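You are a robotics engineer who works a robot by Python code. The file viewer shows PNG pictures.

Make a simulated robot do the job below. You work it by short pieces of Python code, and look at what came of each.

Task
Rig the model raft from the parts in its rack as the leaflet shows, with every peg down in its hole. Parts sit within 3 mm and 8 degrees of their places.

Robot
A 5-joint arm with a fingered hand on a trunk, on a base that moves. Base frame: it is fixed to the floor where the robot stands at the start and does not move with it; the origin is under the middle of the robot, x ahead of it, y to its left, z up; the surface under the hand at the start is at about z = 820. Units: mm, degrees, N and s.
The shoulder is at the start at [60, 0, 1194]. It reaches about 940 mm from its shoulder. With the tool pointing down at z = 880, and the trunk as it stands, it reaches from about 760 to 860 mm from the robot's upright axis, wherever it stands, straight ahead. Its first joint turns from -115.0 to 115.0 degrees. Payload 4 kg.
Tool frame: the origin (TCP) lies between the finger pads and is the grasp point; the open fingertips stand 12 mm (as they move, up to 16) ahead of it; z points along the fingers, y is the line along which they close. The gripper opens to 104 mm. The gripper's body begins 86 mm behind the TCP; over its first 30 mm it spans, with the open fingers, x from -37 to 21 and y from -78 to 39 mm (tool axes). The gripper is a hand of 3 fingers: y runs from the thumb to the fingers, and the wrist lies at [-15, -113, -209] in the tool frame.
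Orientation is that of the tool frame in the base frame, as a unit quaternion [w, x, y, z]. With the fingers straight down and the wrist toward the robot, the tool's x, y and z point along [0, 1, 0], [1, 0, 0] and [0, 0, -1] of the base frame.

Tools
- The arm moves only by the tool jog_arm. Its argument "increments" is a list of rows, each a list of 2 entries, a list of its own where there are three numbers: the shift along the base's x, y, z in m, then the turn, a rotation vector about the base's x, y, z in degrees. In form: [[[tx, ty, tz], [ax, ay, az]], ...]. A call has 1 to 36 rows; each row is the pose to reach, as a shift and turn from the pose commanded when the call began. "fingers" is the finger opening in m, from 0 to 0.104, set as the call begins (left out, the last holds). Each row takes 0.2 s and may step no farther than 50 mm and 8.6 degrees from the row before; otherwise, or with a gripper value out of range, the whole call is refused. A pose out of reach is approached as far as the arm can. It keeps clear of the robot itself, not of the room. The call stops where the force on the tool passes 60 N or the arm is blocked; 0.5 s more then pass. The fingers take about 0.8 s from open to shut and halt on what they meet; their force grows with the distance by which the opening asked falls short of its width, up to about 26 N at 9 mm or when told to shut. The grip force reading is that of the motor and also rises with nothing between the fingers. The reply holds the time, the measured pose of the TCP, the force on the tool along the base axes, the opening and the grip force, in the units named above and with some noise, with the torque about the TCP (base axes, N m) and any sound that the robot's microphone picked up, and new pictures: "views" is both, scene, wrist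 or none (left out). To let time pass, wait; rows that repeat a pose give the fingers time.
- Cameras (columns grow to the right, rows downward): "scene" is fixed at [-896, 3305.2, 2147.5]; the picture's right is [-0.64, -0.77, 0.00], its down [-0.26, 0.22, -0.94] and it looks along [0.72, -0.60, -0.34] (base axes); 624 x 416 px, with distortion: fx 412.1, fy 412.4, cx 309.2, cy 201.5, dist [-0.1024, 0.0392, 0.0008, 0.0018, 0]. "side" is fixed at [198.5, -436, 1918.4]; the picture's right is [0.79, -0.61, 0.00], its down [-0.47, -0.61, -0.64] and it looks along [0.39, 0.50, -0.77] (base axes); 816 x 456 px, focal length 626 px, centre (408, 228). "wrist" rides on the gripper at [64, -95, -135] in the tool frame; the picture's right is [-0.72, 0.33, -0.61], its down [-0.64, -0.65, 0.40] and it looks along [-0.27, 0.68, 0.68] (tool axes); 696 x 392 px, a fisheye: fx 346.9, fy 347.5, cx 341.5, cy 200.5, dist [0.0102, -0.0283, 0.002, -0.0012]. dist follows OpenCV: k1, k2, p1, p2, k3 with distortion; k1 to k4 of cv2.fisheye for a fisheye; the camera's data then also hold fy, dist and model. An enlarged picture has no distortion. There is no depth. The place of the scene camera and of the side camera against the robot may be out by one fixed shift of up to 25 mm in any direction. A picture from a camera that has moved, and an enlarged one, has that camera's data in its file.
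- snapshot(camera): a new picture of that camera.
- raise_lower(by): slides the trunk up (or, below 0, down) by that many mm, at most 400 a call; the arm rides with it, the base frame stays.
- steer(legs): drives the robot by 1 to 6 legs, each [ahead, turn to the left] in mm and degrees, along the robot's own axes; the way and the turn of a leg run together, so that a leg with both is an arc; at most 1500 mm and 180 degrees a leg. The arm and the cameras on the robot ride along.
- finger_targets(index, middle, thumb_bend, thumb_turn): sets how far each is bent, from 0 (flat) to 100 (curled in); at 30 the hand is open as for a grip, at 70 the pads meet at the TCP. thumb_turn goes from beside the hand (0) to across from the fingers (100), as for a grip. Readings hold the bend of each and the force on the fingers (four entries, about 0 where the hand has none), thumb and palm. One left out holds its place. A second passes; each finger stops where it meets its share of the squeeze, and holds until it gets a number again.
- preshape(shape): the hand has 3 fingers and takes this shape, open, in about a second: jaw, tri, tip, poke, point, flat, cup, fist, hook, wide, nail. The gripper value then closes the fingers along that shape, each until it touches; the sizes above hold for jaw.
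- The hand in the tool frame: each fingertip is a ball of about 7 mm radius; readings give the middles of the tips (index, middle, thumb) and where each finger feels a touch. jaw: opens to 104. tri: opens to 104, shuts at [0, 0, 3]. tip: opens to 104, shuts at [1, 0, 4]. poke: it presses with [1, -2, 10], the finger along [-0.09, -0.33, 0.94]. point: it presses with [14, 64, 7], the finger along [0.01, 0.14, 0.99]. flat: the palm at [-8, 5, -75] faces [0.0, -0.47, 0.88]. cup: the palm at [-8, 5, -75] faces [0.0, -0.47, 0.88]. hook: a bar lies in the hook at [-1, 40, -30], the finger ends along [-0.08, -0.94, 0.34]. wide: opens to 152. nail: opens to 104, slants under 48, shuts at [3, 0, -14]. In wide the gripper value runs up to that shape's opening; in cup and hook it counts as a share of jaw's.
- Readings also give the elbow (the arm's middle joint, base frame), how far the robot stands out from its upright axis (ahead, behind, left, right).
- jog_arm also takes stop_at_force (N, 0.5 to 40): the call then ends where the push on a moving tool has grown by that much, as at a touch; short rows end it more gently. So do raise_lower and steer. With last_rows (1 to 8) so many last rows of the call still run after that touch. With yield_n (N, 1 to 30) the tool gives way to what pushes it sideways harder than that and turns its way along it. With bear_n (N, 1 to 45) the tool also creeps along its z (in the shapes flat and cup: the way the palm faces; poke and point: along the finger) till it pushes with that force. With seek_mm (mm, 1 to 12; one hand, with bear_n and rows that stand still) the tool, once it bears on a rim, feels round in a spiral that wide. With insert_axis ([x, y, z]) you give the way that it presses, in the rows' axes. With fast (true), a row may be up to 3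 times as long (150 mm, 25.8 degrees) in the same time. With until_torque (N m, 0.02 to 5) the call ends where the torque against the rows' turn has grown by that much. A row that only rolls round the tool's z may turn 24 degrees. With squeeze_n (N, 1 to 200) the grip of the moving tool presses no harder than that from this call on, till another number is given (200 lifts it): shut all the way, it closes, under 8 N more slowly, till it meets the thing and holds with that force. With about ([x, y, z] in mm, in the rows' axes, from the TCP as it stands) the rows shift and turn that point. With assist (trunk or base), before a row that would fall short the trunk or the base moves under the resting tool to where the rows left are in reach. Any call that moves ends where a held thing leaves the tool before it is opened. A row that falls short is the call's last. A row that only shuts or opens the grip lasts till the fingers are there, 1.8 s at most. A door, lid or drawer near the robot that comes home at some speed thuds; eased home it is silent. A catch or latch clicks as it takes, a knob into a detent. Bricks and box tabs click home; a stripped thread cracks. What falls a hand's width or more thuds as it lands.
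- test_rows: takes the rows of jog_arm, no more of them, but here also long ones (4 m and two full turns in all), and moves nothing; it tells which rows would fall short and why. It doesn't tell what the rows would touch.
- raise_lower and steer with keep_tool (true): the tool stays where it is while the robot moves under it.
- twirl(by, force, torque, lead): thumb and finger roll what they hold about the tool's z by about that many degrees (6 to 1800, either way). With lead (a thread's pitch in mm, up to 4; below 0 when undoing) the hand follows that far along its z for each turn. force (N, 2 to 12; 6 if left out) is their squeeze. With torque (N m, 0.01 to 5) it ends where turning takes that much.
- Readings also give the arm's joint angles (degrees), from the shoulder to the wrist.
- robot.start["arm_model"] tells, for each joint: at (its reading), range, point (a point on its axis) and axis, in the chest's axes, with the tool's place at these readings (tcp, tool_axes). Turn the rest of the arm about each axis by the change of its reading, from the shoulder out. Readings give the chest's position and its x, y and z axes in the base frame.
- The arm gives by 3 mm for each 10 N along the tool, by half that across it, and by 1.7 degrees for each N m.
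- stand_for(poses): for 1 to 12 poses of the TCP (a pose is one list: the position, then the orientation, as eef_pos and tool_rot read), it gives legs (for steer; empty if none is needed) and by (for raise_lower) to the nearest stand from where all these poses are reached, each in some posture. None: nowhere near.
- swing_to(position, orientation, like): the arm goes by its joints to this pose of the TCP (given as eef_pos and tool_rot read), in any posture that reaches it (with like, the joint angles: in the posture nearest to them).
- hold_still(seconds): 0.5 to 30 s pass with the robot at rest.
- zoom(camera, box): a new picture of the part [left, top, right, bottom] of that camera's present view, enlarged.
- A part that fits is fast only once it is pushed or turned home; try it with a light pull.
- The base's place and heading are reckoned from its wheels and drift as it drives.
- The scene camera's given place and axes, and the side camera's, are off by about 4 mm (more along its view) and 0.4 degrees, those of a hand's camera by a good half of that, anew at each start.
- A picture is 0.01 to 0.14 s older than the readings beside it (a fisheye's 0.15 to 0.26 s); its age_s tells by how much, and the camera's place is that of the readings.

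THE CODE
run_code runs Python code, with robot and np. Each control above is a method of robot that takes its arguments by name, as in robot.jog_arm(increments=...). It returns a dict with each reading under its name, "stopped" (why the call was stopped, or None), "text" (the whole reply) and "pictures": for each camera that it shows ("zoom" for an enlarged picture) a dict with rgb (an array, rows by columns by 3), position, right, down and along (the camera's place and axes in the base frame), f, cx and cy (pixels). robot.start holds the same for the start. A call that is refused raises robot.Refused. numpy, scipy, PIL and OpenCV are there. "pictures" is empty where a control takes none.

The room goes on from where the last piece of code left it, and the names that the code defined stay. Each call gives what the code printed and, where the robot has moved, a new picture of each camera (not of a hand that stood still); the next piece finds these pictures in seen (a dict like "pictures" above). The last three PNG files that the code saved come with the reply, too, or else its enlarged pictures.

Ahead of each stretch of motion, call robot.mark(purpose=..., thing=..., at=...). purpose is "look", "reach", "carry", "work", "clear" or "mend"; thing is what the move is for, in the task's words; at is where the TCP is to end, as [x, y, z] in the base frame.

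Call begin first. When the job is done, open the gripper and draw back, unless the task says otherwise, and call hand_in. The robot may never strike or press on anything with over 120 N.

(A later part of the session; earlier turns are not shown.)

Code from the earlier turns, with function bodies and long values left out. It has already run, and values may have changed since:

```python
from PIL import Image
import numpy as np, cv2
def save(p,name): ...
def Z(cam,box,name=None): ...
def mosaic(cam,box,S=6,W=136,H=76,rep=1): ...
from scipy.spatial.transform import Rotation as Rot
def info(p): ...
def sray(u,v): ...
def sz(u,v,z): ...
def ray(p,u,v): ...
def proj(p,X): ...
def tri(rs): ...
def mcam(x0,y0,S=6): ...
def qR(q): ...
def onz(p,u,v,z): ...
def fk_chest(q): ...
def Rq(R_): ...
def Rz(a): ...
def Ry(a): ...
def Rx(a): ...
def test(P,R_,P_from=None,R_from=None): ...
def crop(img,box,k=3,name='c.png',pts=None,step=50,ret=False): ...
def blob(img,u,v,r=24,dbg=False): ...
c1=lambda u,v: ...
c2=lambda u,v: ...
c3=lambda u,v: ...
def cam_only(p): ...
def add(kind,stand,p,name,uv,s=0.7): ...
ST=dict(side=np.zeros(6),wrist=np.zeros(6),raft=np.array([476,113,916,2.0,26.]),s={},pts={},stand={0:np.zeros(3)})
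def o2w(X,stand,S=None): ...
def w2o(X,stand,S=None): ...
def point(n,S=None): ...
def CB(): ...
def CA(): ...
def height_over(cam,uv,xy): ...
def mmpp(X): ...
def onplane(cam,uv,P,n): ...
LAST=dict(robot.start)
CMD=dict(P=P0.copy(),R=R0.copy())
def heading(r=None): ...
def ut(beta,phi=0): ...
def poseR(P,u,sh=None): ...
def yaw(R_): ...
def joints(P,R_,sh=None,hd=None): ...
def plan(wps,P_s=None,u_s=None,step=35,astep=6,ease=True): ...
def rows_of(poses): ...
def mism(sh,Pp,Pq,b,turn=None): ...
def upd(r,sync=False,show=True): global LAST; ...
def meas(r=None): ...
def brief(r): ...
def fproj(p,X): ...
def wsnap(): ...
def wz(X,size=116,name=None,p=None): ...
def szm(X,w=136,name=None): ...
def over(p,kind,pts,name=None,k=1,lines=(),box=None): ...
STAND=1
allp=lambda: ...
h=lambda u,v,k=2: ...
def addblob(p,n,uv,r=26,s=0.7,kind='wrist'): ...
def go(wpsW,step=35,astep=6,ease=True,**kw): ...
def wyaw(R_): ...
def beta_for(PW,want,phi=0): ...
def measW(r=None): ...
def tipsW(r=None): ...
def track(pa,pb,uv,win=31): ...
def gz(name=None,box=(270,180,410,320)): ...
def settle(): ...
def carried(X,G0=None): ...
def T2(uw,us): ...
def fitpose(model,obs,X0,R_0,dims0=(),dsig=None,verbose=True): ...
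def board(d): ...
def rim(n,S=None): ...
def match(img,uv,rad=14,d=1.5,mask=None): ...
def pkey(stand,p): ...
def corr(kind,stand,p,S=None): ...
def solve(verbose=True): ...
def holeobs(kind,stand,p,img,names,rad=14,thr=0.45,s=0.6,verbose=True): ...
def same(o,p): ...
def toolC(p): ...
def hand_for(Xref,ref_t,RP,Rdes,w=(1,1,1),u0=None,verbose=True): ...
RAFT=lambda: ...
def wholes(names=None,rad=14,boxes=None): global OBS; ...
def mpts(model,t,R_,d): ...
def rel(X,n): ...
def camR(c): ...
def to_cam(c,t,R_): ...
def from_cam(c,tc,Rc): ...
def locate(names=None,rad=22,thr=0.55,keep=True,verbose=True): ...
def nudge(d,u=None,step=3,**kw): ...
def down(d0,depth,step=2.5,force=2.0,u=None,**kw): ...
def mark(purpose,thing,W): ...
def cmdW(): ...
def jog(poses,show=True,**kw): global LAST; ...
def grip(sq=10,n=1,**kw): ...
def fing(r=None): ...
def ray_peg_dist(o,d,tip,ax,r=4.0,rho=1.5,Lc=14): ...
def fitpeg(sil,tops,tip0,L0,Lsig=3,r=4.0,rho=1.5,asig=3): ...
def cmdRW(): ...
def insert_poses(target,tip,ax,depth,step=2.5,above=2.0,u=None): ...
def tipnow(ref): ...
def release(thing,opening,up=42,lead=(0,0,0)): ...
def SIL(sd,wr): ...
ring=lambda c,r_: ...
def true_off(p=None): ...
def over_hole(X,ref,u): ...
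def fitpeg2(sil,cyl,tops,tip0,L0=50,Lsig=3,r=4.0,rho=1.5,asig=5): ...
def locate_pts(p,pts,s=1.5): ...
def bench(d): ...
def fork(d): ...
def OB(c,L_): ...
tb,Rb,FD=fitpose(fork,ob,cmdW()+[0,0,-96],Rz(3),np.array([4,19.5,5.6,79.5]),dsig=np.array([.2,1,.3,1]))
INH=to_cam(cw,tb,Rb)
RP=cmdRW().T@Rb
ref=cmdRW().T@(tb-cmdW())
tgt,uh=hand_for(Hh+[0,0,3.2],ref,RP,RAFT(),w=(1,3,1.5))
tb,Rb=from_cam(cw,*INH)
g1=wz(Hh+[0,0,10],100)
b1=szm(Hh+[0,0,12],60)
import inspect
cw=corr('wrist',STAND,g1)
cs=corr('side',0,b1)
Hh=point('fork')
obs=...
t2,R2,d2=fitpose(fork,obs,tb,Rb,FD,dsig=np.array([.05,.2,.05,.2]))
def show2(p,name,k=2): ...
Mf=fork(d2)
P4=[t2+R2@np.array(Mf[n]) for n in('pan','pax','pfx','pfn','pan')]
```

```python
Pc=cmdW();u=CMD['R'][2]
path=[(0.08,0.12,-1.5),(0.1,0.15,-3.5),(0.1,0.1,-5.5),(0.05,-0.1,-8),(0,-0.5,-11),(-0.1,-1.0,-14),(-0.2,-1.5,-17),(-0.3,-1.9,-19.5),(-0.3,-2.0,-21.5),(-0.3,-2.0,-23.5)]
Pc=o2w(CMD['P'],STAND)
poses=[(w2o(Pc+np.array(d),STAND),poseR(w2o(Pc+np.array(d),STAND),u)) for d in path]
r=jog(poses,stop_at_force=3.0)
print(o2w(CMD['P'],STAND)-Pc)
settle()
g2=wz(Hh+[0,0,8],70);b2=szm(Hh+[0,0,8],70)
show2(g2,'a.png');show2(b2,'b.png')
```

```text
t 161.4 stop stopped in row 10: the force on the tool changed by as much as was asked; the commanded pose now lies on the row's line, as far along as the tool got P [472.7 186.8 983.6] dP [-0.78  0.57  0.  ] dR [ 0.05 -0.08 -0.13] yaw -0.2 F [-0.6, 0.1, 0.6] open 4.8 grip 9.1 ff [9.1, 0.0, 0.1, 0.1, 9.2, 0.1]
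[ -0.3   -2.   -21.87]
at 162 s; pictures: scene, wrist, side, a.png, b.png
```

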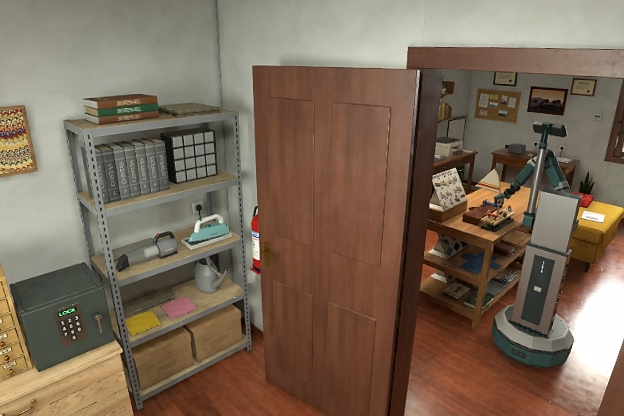

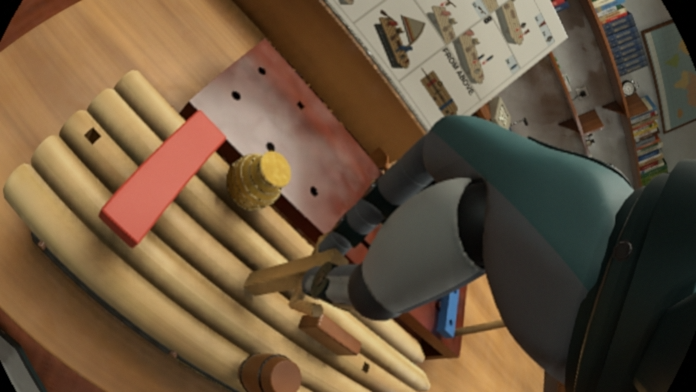

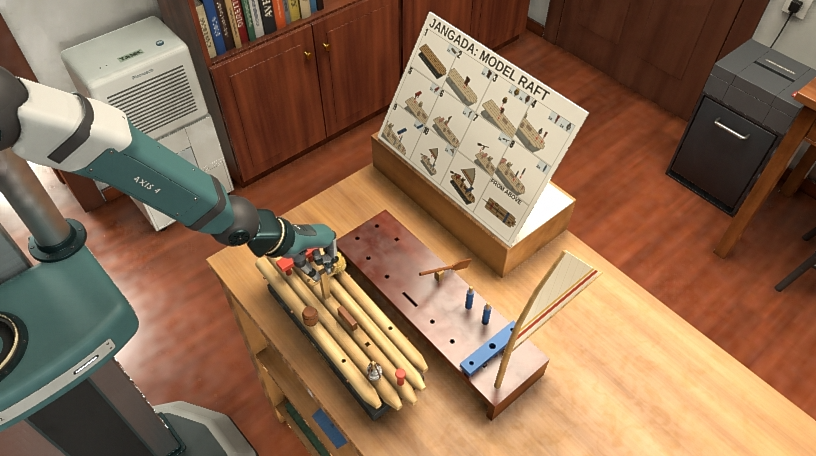

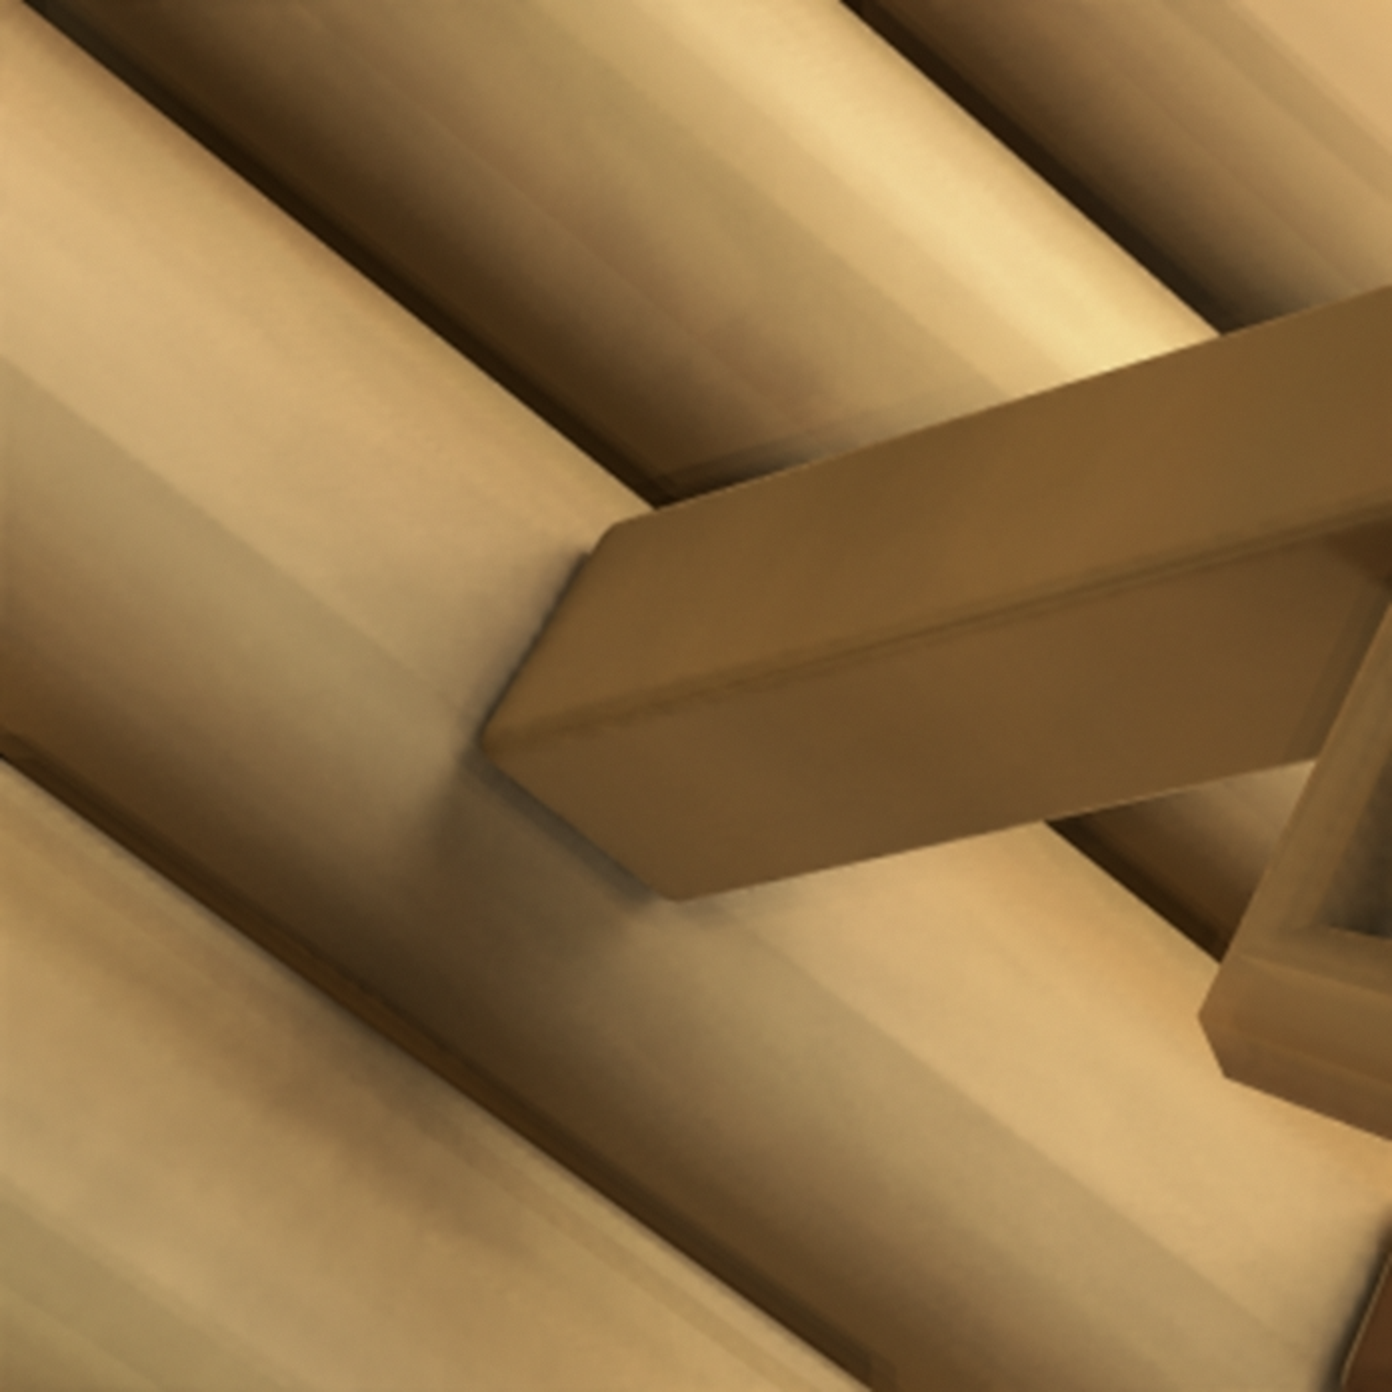

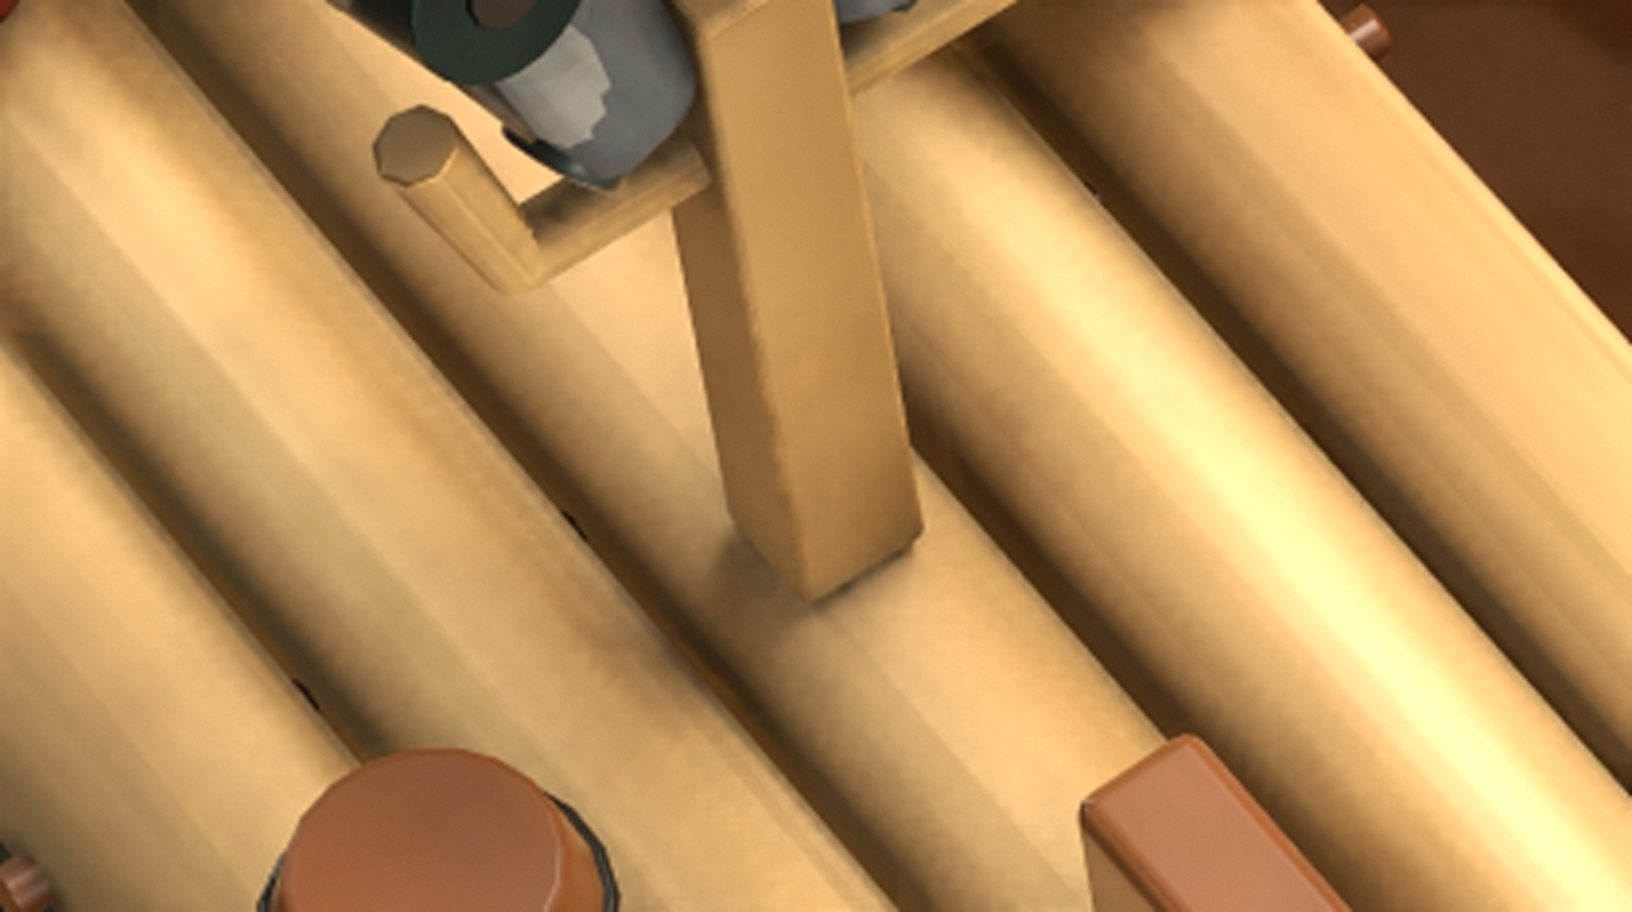

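```python
cw=corr('wrist',STAND,g2);cs=corr('side',0,b2)
obs=OB(cw,[('ban',(480,738),1.5),('bax',(614,522),1.5),('bfn',(677,902),1.5)])+OB(cs,[('ban',(734,522),1.5),('bfn',(810,604),1.5),('bfx',(924,530),1.5)])
t3,R3,d3=fitpose(fork,obs,t2-[0,0,21],R2,d2,dsig=np.array([.05,.01,.05,.2]))
print('shoulder rel',t3+R3@[0,0,d3[1]]-Hh)
z1=robot.zoom(camera='side',box=[375,95,495,215])['pictures']['zoom'];show2(z1,'a.png')
z2=robot.zoom(camera='side',box=[440,140,560,250])['pictures']['zoom'];show2(z2,'b.png')
z3=robot.zoom(camera='side',box=[400,230,500,310])['pictures']['zoom'];show2(z3,'c.png')
```

```text
t [474.01 172.8  890.56] rot [-3.81 -1.71 -0.11] dims [ 3.97 18.54  5.63 79.07] rms 0.80 sd [0.46 0.63 0.18 1.79 1.39 0.8 ]
shoulder rel [ 0.   -0.55  0.83]
at 162 s; pictures: a.png, b.png, c.png
```

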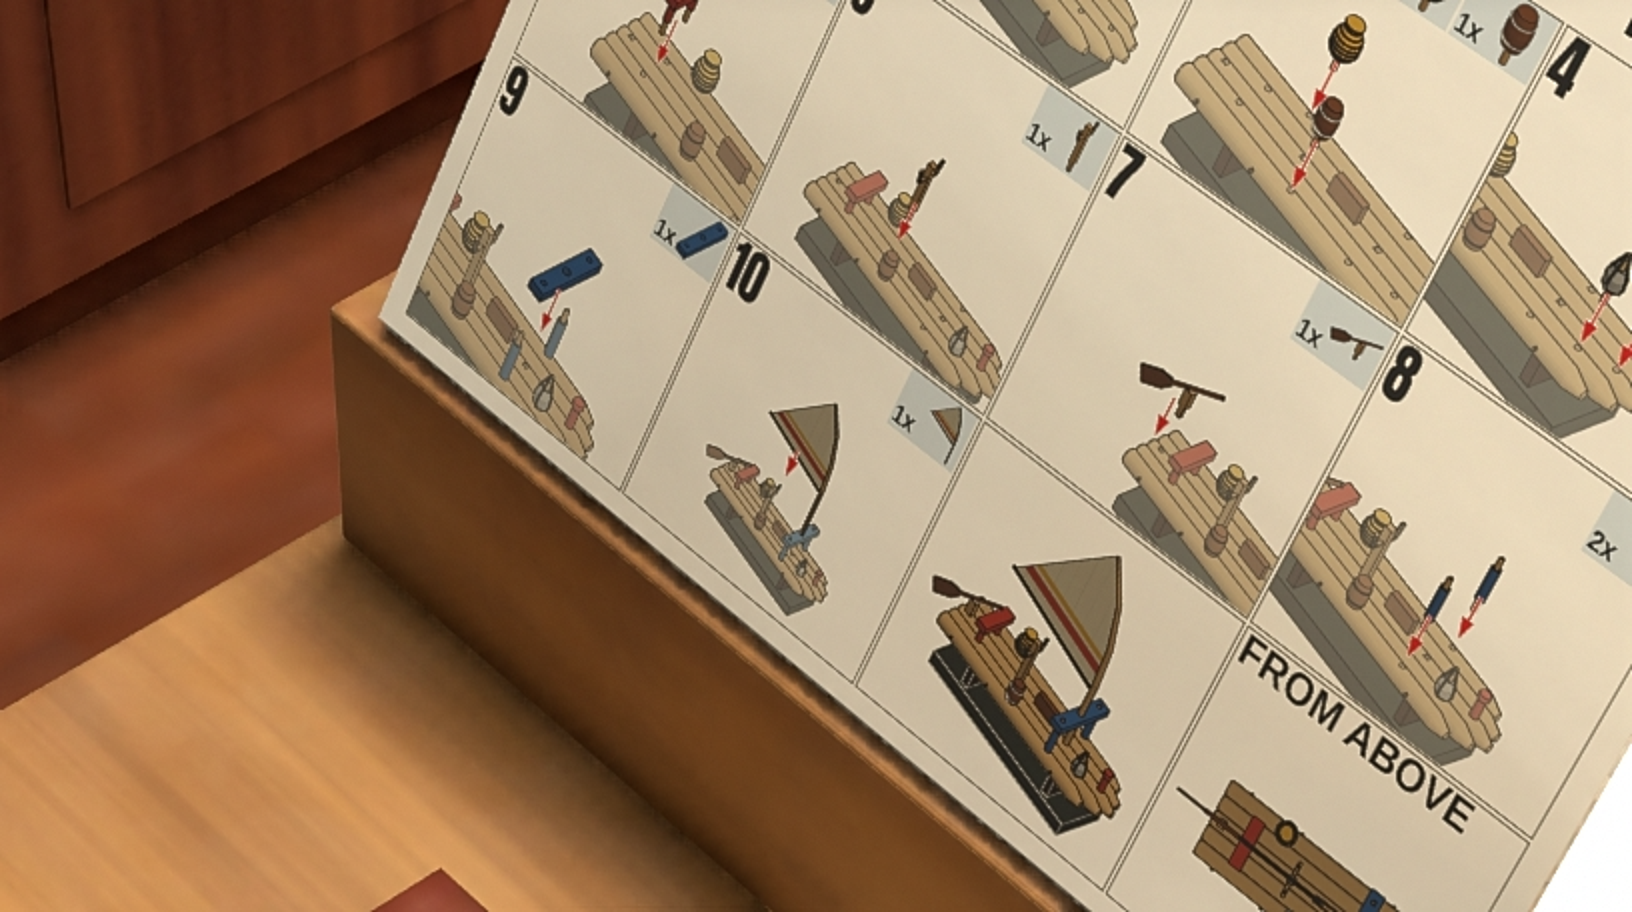

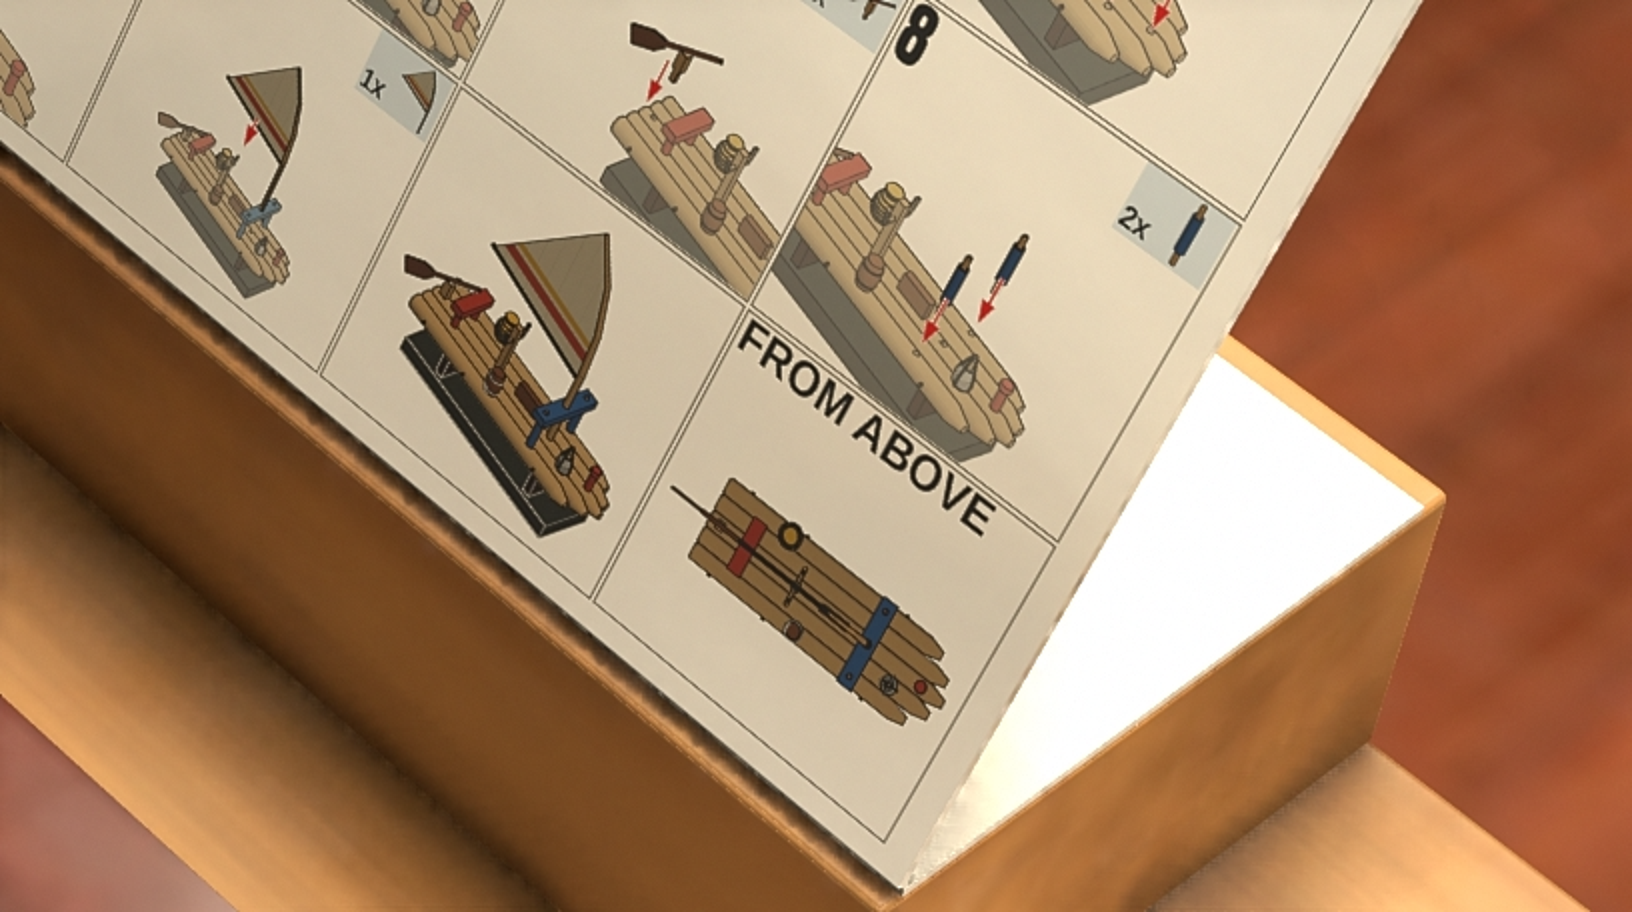

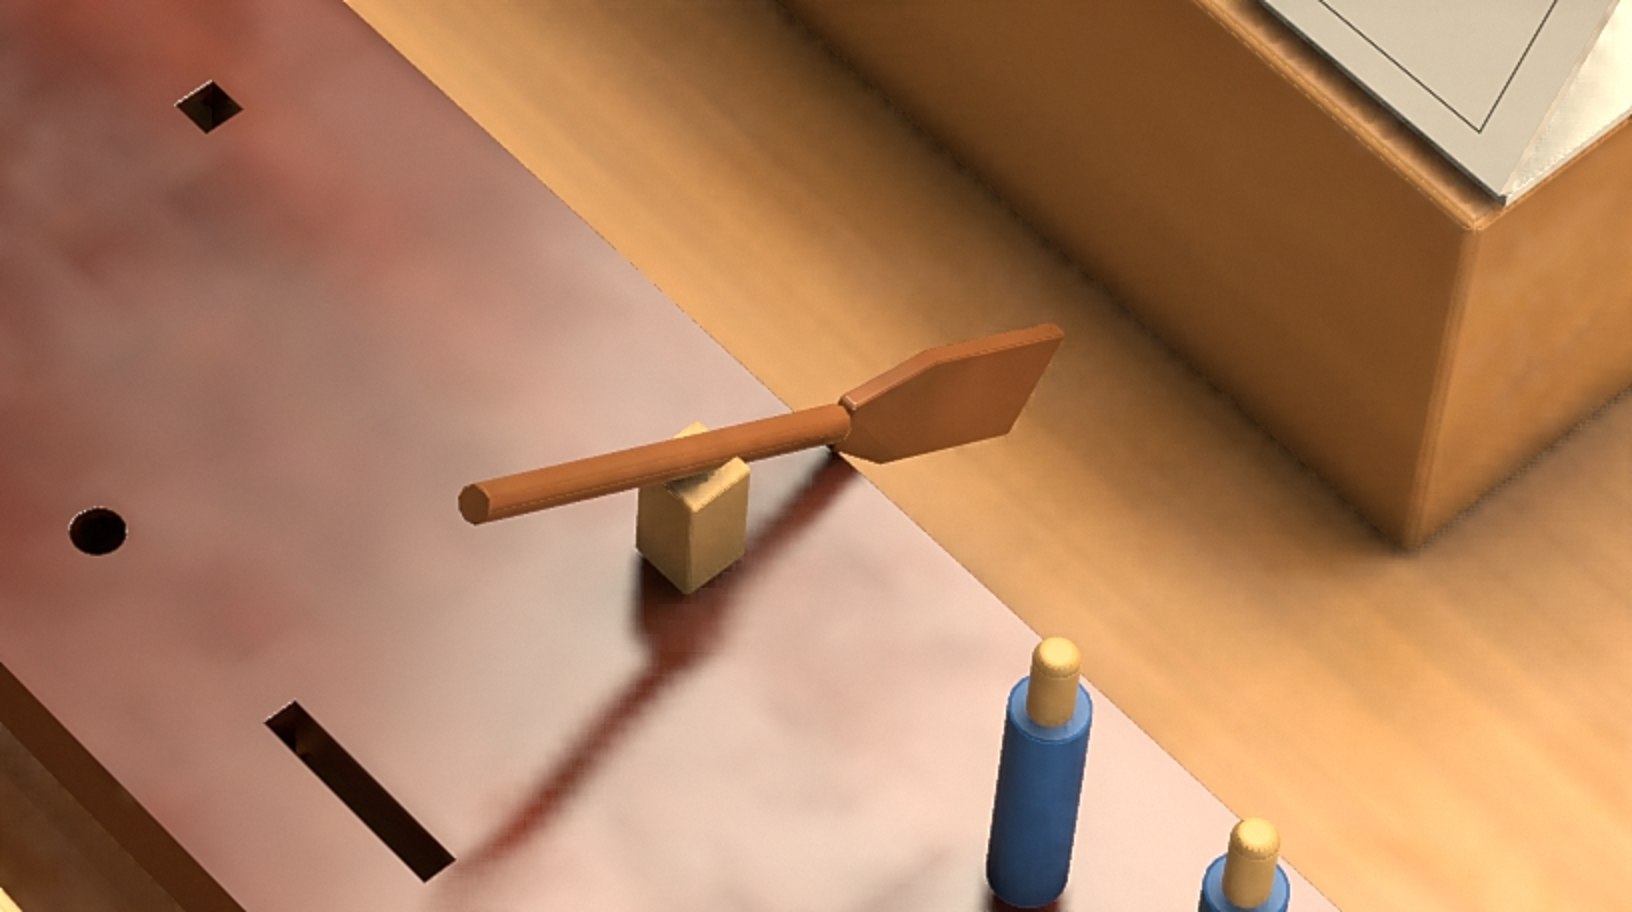

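```python
print(LAST['text'])
sp=seen['side'];cs0=corr('side',0,sp)
print('corner',onz(cs0,207,258,817),'edge',onz(cs0,370,168,817),onz(cs0,300,206,817))
for uv in [(152,229),(232,190),(243,178),(330,138),(400,108)]: print('floor',uv,onz(cs0,*uv,0))
print(ST['stand'])
show2(sp,'a.png')
```

```text
time: 161.9
eef_pos: [472.6, 186.8, 983.6]
tool_rot: [0.065, 0.706, 0.703, -0.054]
contact_force: [0.3, 0.5, 0.6]
mean force: [-0.15, -0.09, 1.53]
ft_torque: [-0.02, 0.0, 0.01]
opening: 4.8
grasp_force: 9.2
shape: tip
bend: [66.0, 100.0, 67.0, 100.0]
finger forces: [9.2, 0.1, 0.0, 0.0, 9.2, 0.1]
fingertips: [[1.0, 10.1, 5.4], [-9.1, -1.6, -59.8], [-0.1, -12.2, 3.2]]
touch: [[1.1, 5.7, 3.9], -, [0.2, -5.4, 3.6]]
joint angles: [-71.4, 27.2, 0.0, 122.6, 0.0, -8.7, -15.6]
elbow: [150.2, 251.6, 1476.5]
trunk travel left (down, up): [-707.0, 283.0]
robot x, y, heading: [-37.5, 350.2, -84.1]
stands out: [286.0, 286.0, 535.0, 326.0]
chest position: [-40.0, 352.5, 1194.2]
chest axes: [[0.1065, -0.9943, 0.0], [0.9943, 0.1065, -0.0001], [0.0001, 0.0, 1.0]]
corner [346.45 470.12 817.  ] edge [785.11 480.74 817.  ] [584.62 477.59 817.  ]
floor (152, 229) [ 349.18 1408.83    0.  ]
floor (232, 190) [ 696.16 1407.34    0.  ]
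floor (243, 178) [ 765.   1441.45    0.  ]
floor (330, 138) [1191.16 1428.44    0.  ]
floor (400, 108) [1563.66 1404.2    -0.  ]
{0: array([0., 0., 0.]), 1: array([ 0.13, -9.52, -0.61])}
at 162 s; pictures: a.png
```

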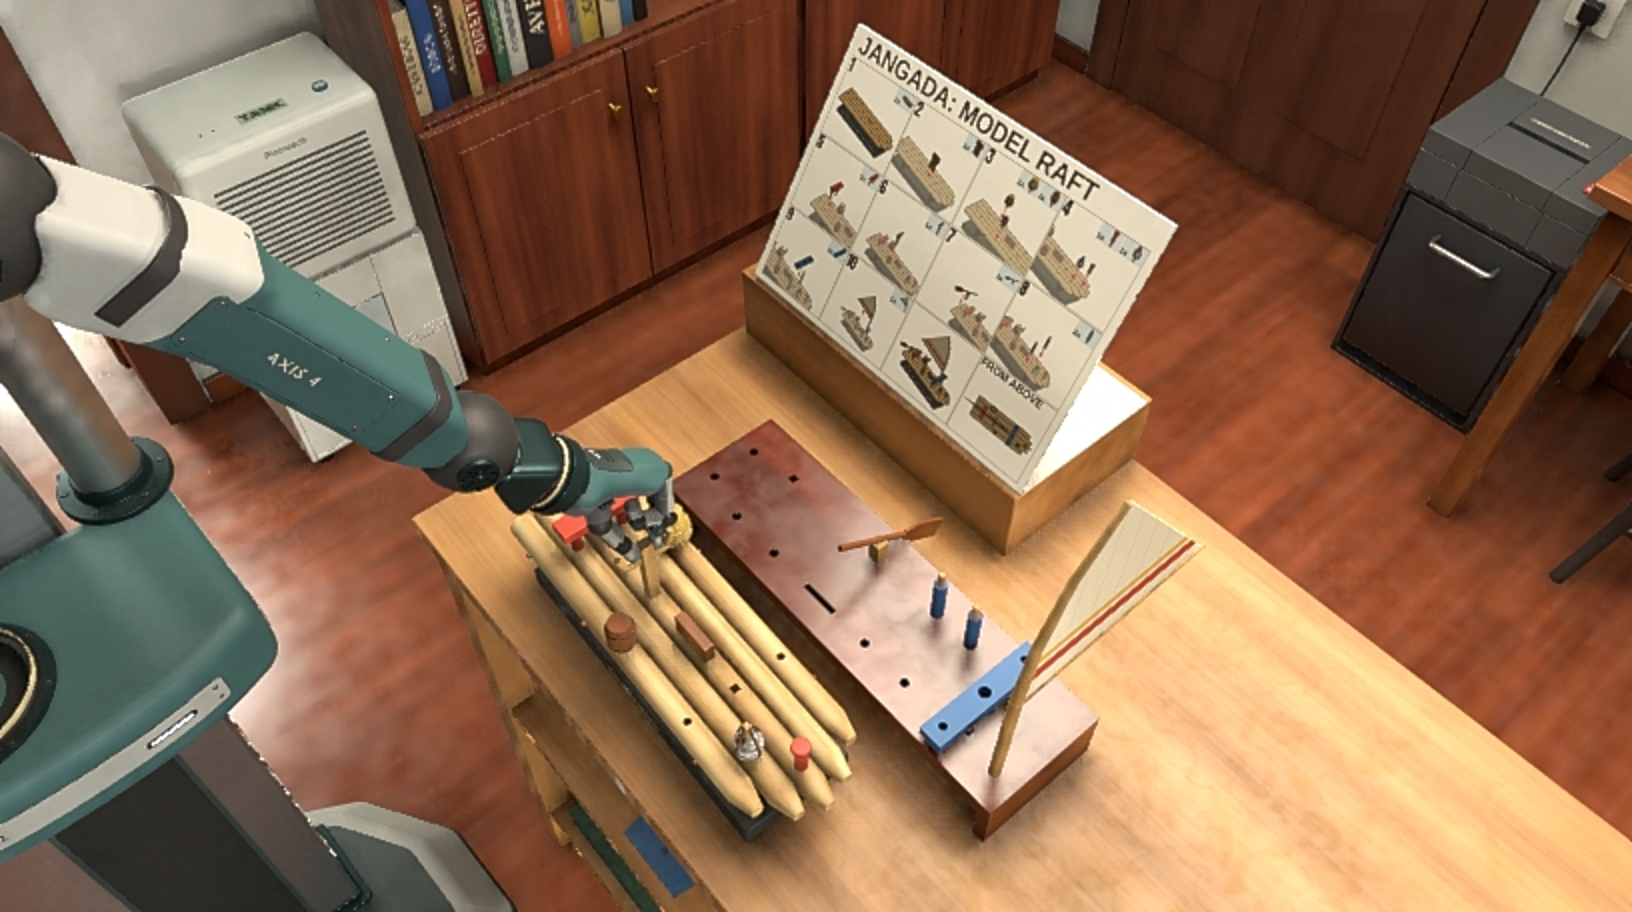

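```python
r=release('fork post',0.014,up=70)
brief(r)
Pc=cmdW()
r=go([(Pc+[0,0,14],CMD['R'][2])],step=7,ease=False,stop_at_force=3) if False else None
r=go([(Pc+[0,0,30],CMD['R'][2]),(Pc+[0,0,70],ut(-2))],step=22)
def simlegs(x,y,hd,legs,n=20):
    out=[(x,y,hd)]
    for a,t in legs:
        for i in range(n):
            hm=np.radians(hd+t/n/2);x+=a/n*np.cos(hm);y+=a/n*np.sin(hm);hd+=t/n;out.append((x,y,hd))
    return np.array(out)
def baseW(r=None):
    r=r or LAST;b=r['robot x, y, heading'];p=o2w([b[0],b[1],0],STAND);return p[0],p[1],b[2]+ST['stand'][STAND][2]
TC=np.array([345,471.])
def tabdist(p):
    e1=np.array([np.cos(np.radians(3.1)),np.sin(np.radians(3.1))]);e2=np.array([-e1[1],e1[0]])
    d=np.array(p)[...,:2]-TC;return np.hypot(np.minimum(d@e1,0),np.maximum(d@e2,0))
print(baseW())
for legs in ([[-90,0],[-620,-93],[-330,0]],[[-80,0],[-610,-93],[-320,0]]):
    pa=simlegs(*baseW(),legs);print(pa[-1],tabdist(pa).min(),tabdist(pa[-1]))
    x,y,hd=pa[-1];sh=np.array([x+60*np.cos(np.radians(hd)),y+60*np.sin(np.radians(hd)),1194])
    for b in(-8,-4,0):
        P_=np.array([679.8,91.4,906]);R_=poseR(P_,ut(b),sh);print(b,yaw(R_),joints(P_,R_,sh,hd))
z=szm(point('fork')+[0,0,40],130);show2(z,'a.png')
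```

```text
t 162.6 stop None P [471.7 186.2 984.8] dP [-1.78 -0.03  0.2 ] dR [ 0.05 -0.08 -0.13] yaw -0.2 F [0.2, -0.4, -0.4] open 9.8 grip 0.1 ff [0.0, 0.0, 0.1, 0.0, 0.1, 0.0]
t 164.6 stop None P [ 472.   185.6 1053.8] dP [-1.48 -0.63 -0.8 ] dR [ 0.17  0.26 -0.01] yaw -16.4 F [-0.2, -0.1, 0.8] open 15.9 grip 0.2 ff [0.0, 0.0, 0.1, 0.0, 0.0, 0.0]
(np.float64(-34.69277721778107), np.float64(346.8710234360922), np.float64(-84.70538713988894))
[ 651.89  866.73 -177.71] 378.55159850669895 378.55159850669895
-8 -95.64602436924923 [-92.5  72.3  48.7  21.3 663.2]
-4 -90.20105441927016 [-92.8  73.   46.7  23.1 666.8]
0 -84.61940223729545 [-93.1  73.5  45.5  24.  668.9]
[ 636.93  849.64 -177.71] 362.30158949558563 362.30158949558563
-8 -94.41758788116204 [-93.8  68.8  55.9  17.6 648.2]
-4 -88.96728391604292 [-94.   69.3  54.2  19.2 651.8]
0 -83.37984260801348 [-94.3  69.7  53.3  20.1 653.9]
at 165 s; pictures: scene, wrist, side, a.png
```

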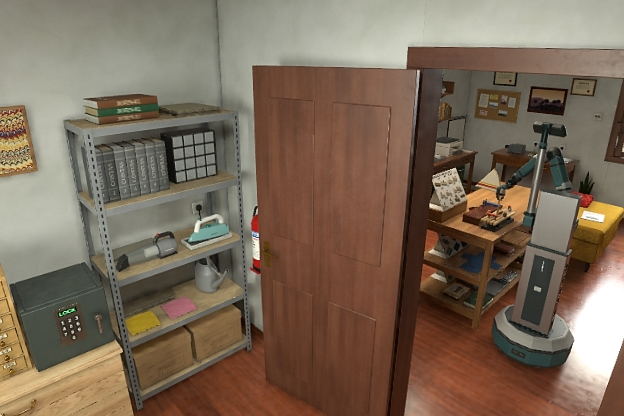

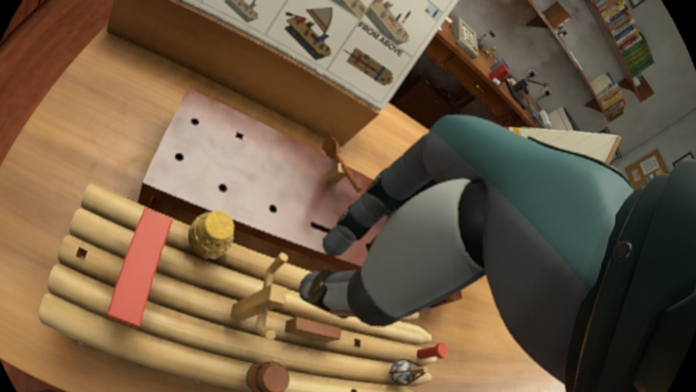

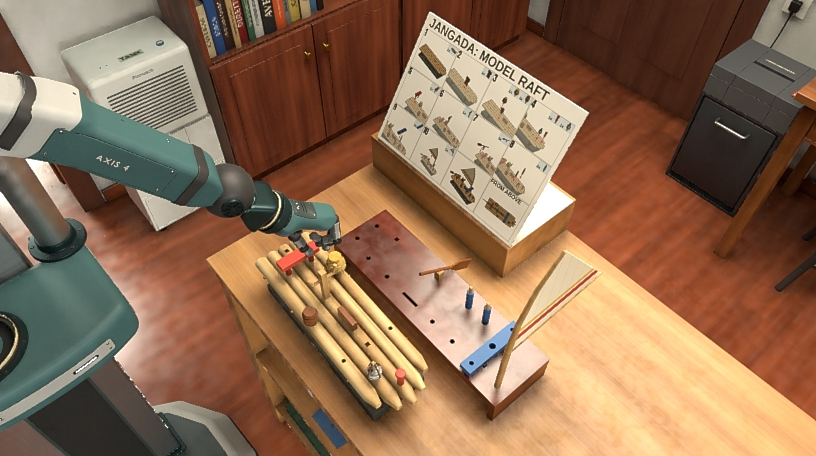

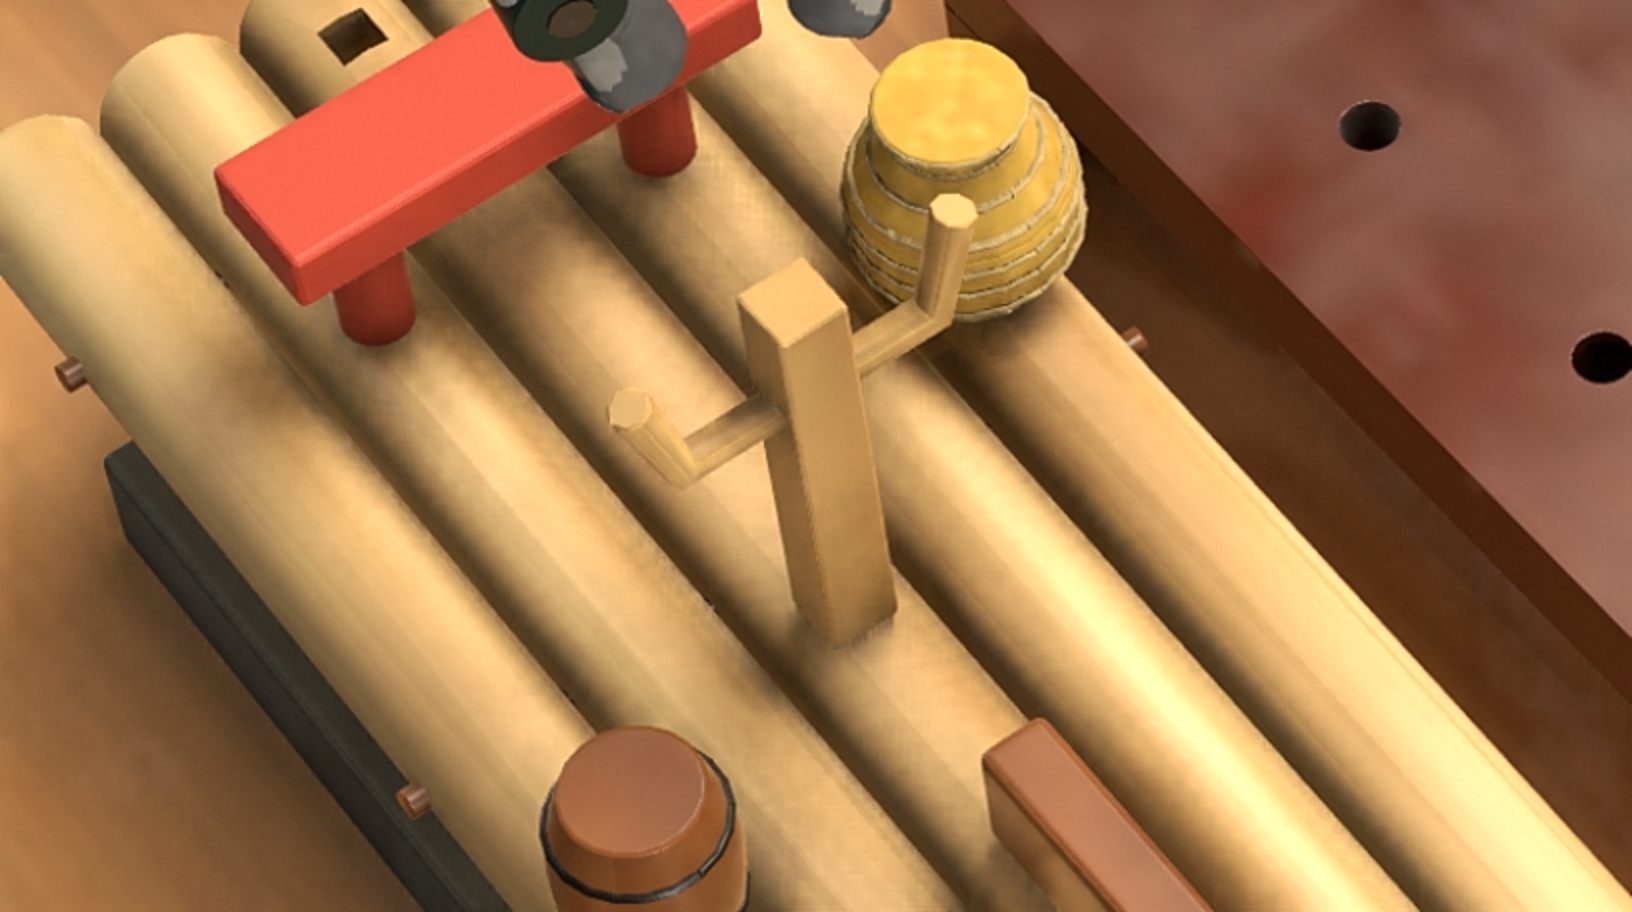

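```python
OARB=np.array([679.8,91.4,884.3])
mark('reach','oar',OARB+[0,0,21])
r=robot.steer(legs=[[-85,0],[-615,-94]]);upd(r,True)
print(r['robot x, y, heading'],baseW(),r['stopped'])
x,y,hd=baseW()
# last leg: end near (636,856)
tgt=np.array([636,856.]);d=tgt-[x,y];L=np.linalg.norm(d);ang=(np.degrees(np.arctan2(d[1],d[0]))-(hd+180)+180)%360-180
print(L,ang)
if not r['stopped']:
    leg=[-float(L),float(np.clip(2*ang,-6,6))];pa=simlegs(x,y,hd,[leg]);print(leg,pa[-1],tabdist(pa).min())
    if tabdist(pa).min()>352:
        r=robot.steer(legs=[leg]);upd(r,True);print(r['robot x, y, heading'],baseW(),r['stopped'])
settle()
print(LAST['text'])
```

```text
t 170.1 stop None P [ 130.4  359.4 1053.1] dP [0. 0. 0.] dR [0. 0. 0.] yaw -108.2 F [0.5, 0.2, -0.2] open 15.9 grip 0.1 ff [0.1, 0.1, 0.1, 0.0, 0.1, 0.1]
[307.3, 868.1, -175.4] (np.float64(315.56000514966905), np.float64(861.0990258278907), np.float64(-176.00538713988897)) None
320.48056160097076 -4.906259375341591
[-320.48056160097076, -6.0] [ 635.85  866.66 -182.01] 379.3519191528111
t 172.7 stop None P [ 403.3  388.5 1054.8] dP [0. 0. 0.] dR [0. 0. 0.] yaw -114.5 F [0.4, 0.5, 0.5] open 15.9 grip 0.2 ff [0.0, 0.1, 0.1, 0.1, 0.1, 0.0]
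[636.3, 876.4, 178.5] (np.float64(644.6293366446075), np.float64(865.9224135869476), np.float64(177.89461286011104)) None
time: 173.2
eef_pos: [403.8, 388.4, 1054.9]
tool_rot: [0.002, 0.977, -0.212, 0.019]
contact_force: [-0.5, -0.7, 0.5]
mean force: [-0.31, 0.05, -0.56]
ft_torque: [-0.02, 0.0, -0.01]
opening: 15.9
grasp_force: 0.0
shape: tip
bend: [64.0, 93.0, 64.0, 100.0]
finger forces: [0.1, 0.0, 0.0, 0.0, 0.1, 0.1]
fingertips: [[0.5, 13.3, 4.1], [-9.0, -4.2, -47.1], [-0.1, -15.7, 3.0]]
joint angles: [-70.2, 18.2, 0.0, 120.4, 0.0, 4.6, 3.7]
elbow: [526.9, 747.3, 1503.7]
trunk travel left (down, up): [-707.0, 283.0]
robot x, y, heading: [636.3, 876.4, 178.5]
stands out: [286.0, 286.0, 535.0, 326.0]
chest position: [637.2, 876.1, 1193.5]
chest axes: [[-0.9996, 0.0285, 0.0], [-0.0285, -0.9996, -0.0002], [0.0, -0.0002, 1.0]]
at 173 s; pictures: scene, wrist, side
```

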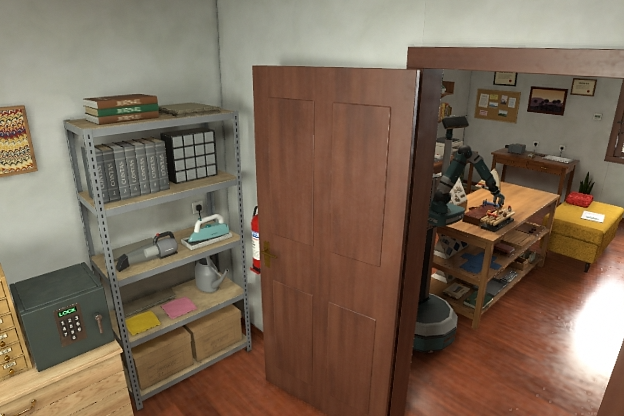

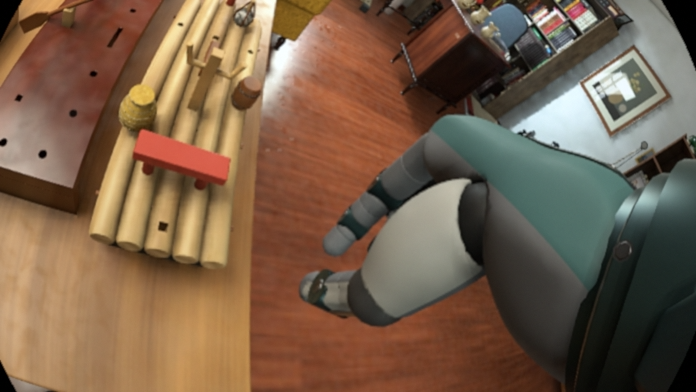

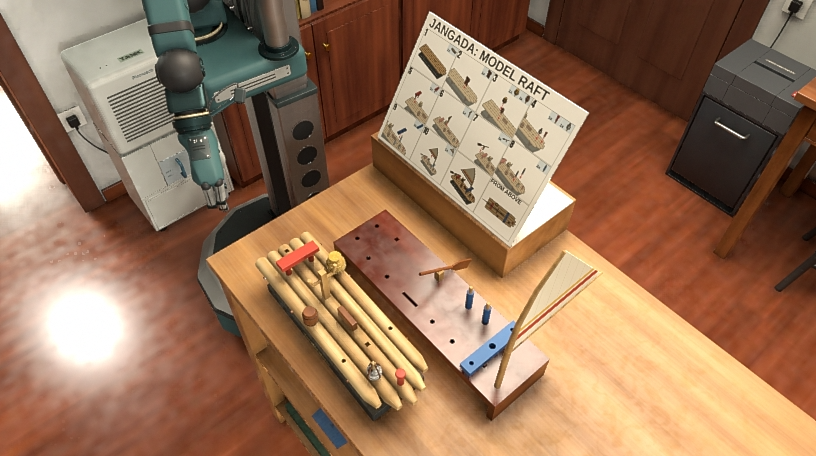

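```python
ST['stand'][2]=ST['stand'][1].copy();STAND=2
pw=wsnap()
za=Z('wrist',[0,0,260,260]);zb=Z('wrist',[0,0,130,130]);zc=Z('wrist',[85,150,235,300])
names=['oar','mast','postN','postF','rFL','rNL','rsAX','rsAN','rsFN','rsFX','oarH','oarBase']
over(za,'wrist',[point(n) for n in names],'a.png',2,lines=[rim(n) for n in('oar','mast','postN','postF')])
print({n:np.round(proj(corr('wrist',STAND,za),point(n))*2) for n in names})
```

```text
{'oar': array([ 941., 1274.]), 'mast': array([1021.,  934.]), 'postN': array([1090.,  970.]), 'postF': array([944., 892.]), 'rFL': array([ 142., 1081.]), 'rNL': array([ 714., 1200.]), 'rsAX': array([763., 907.]), 'rsAN': array([778., 914.]), 'rsFN': array([801., 872.]), 'rsFX': array([786., 866.]), 'oarH': array([728., 760.]), 'oarBase': array([629., 810.])}
at 173 s; pictures: a.png
```

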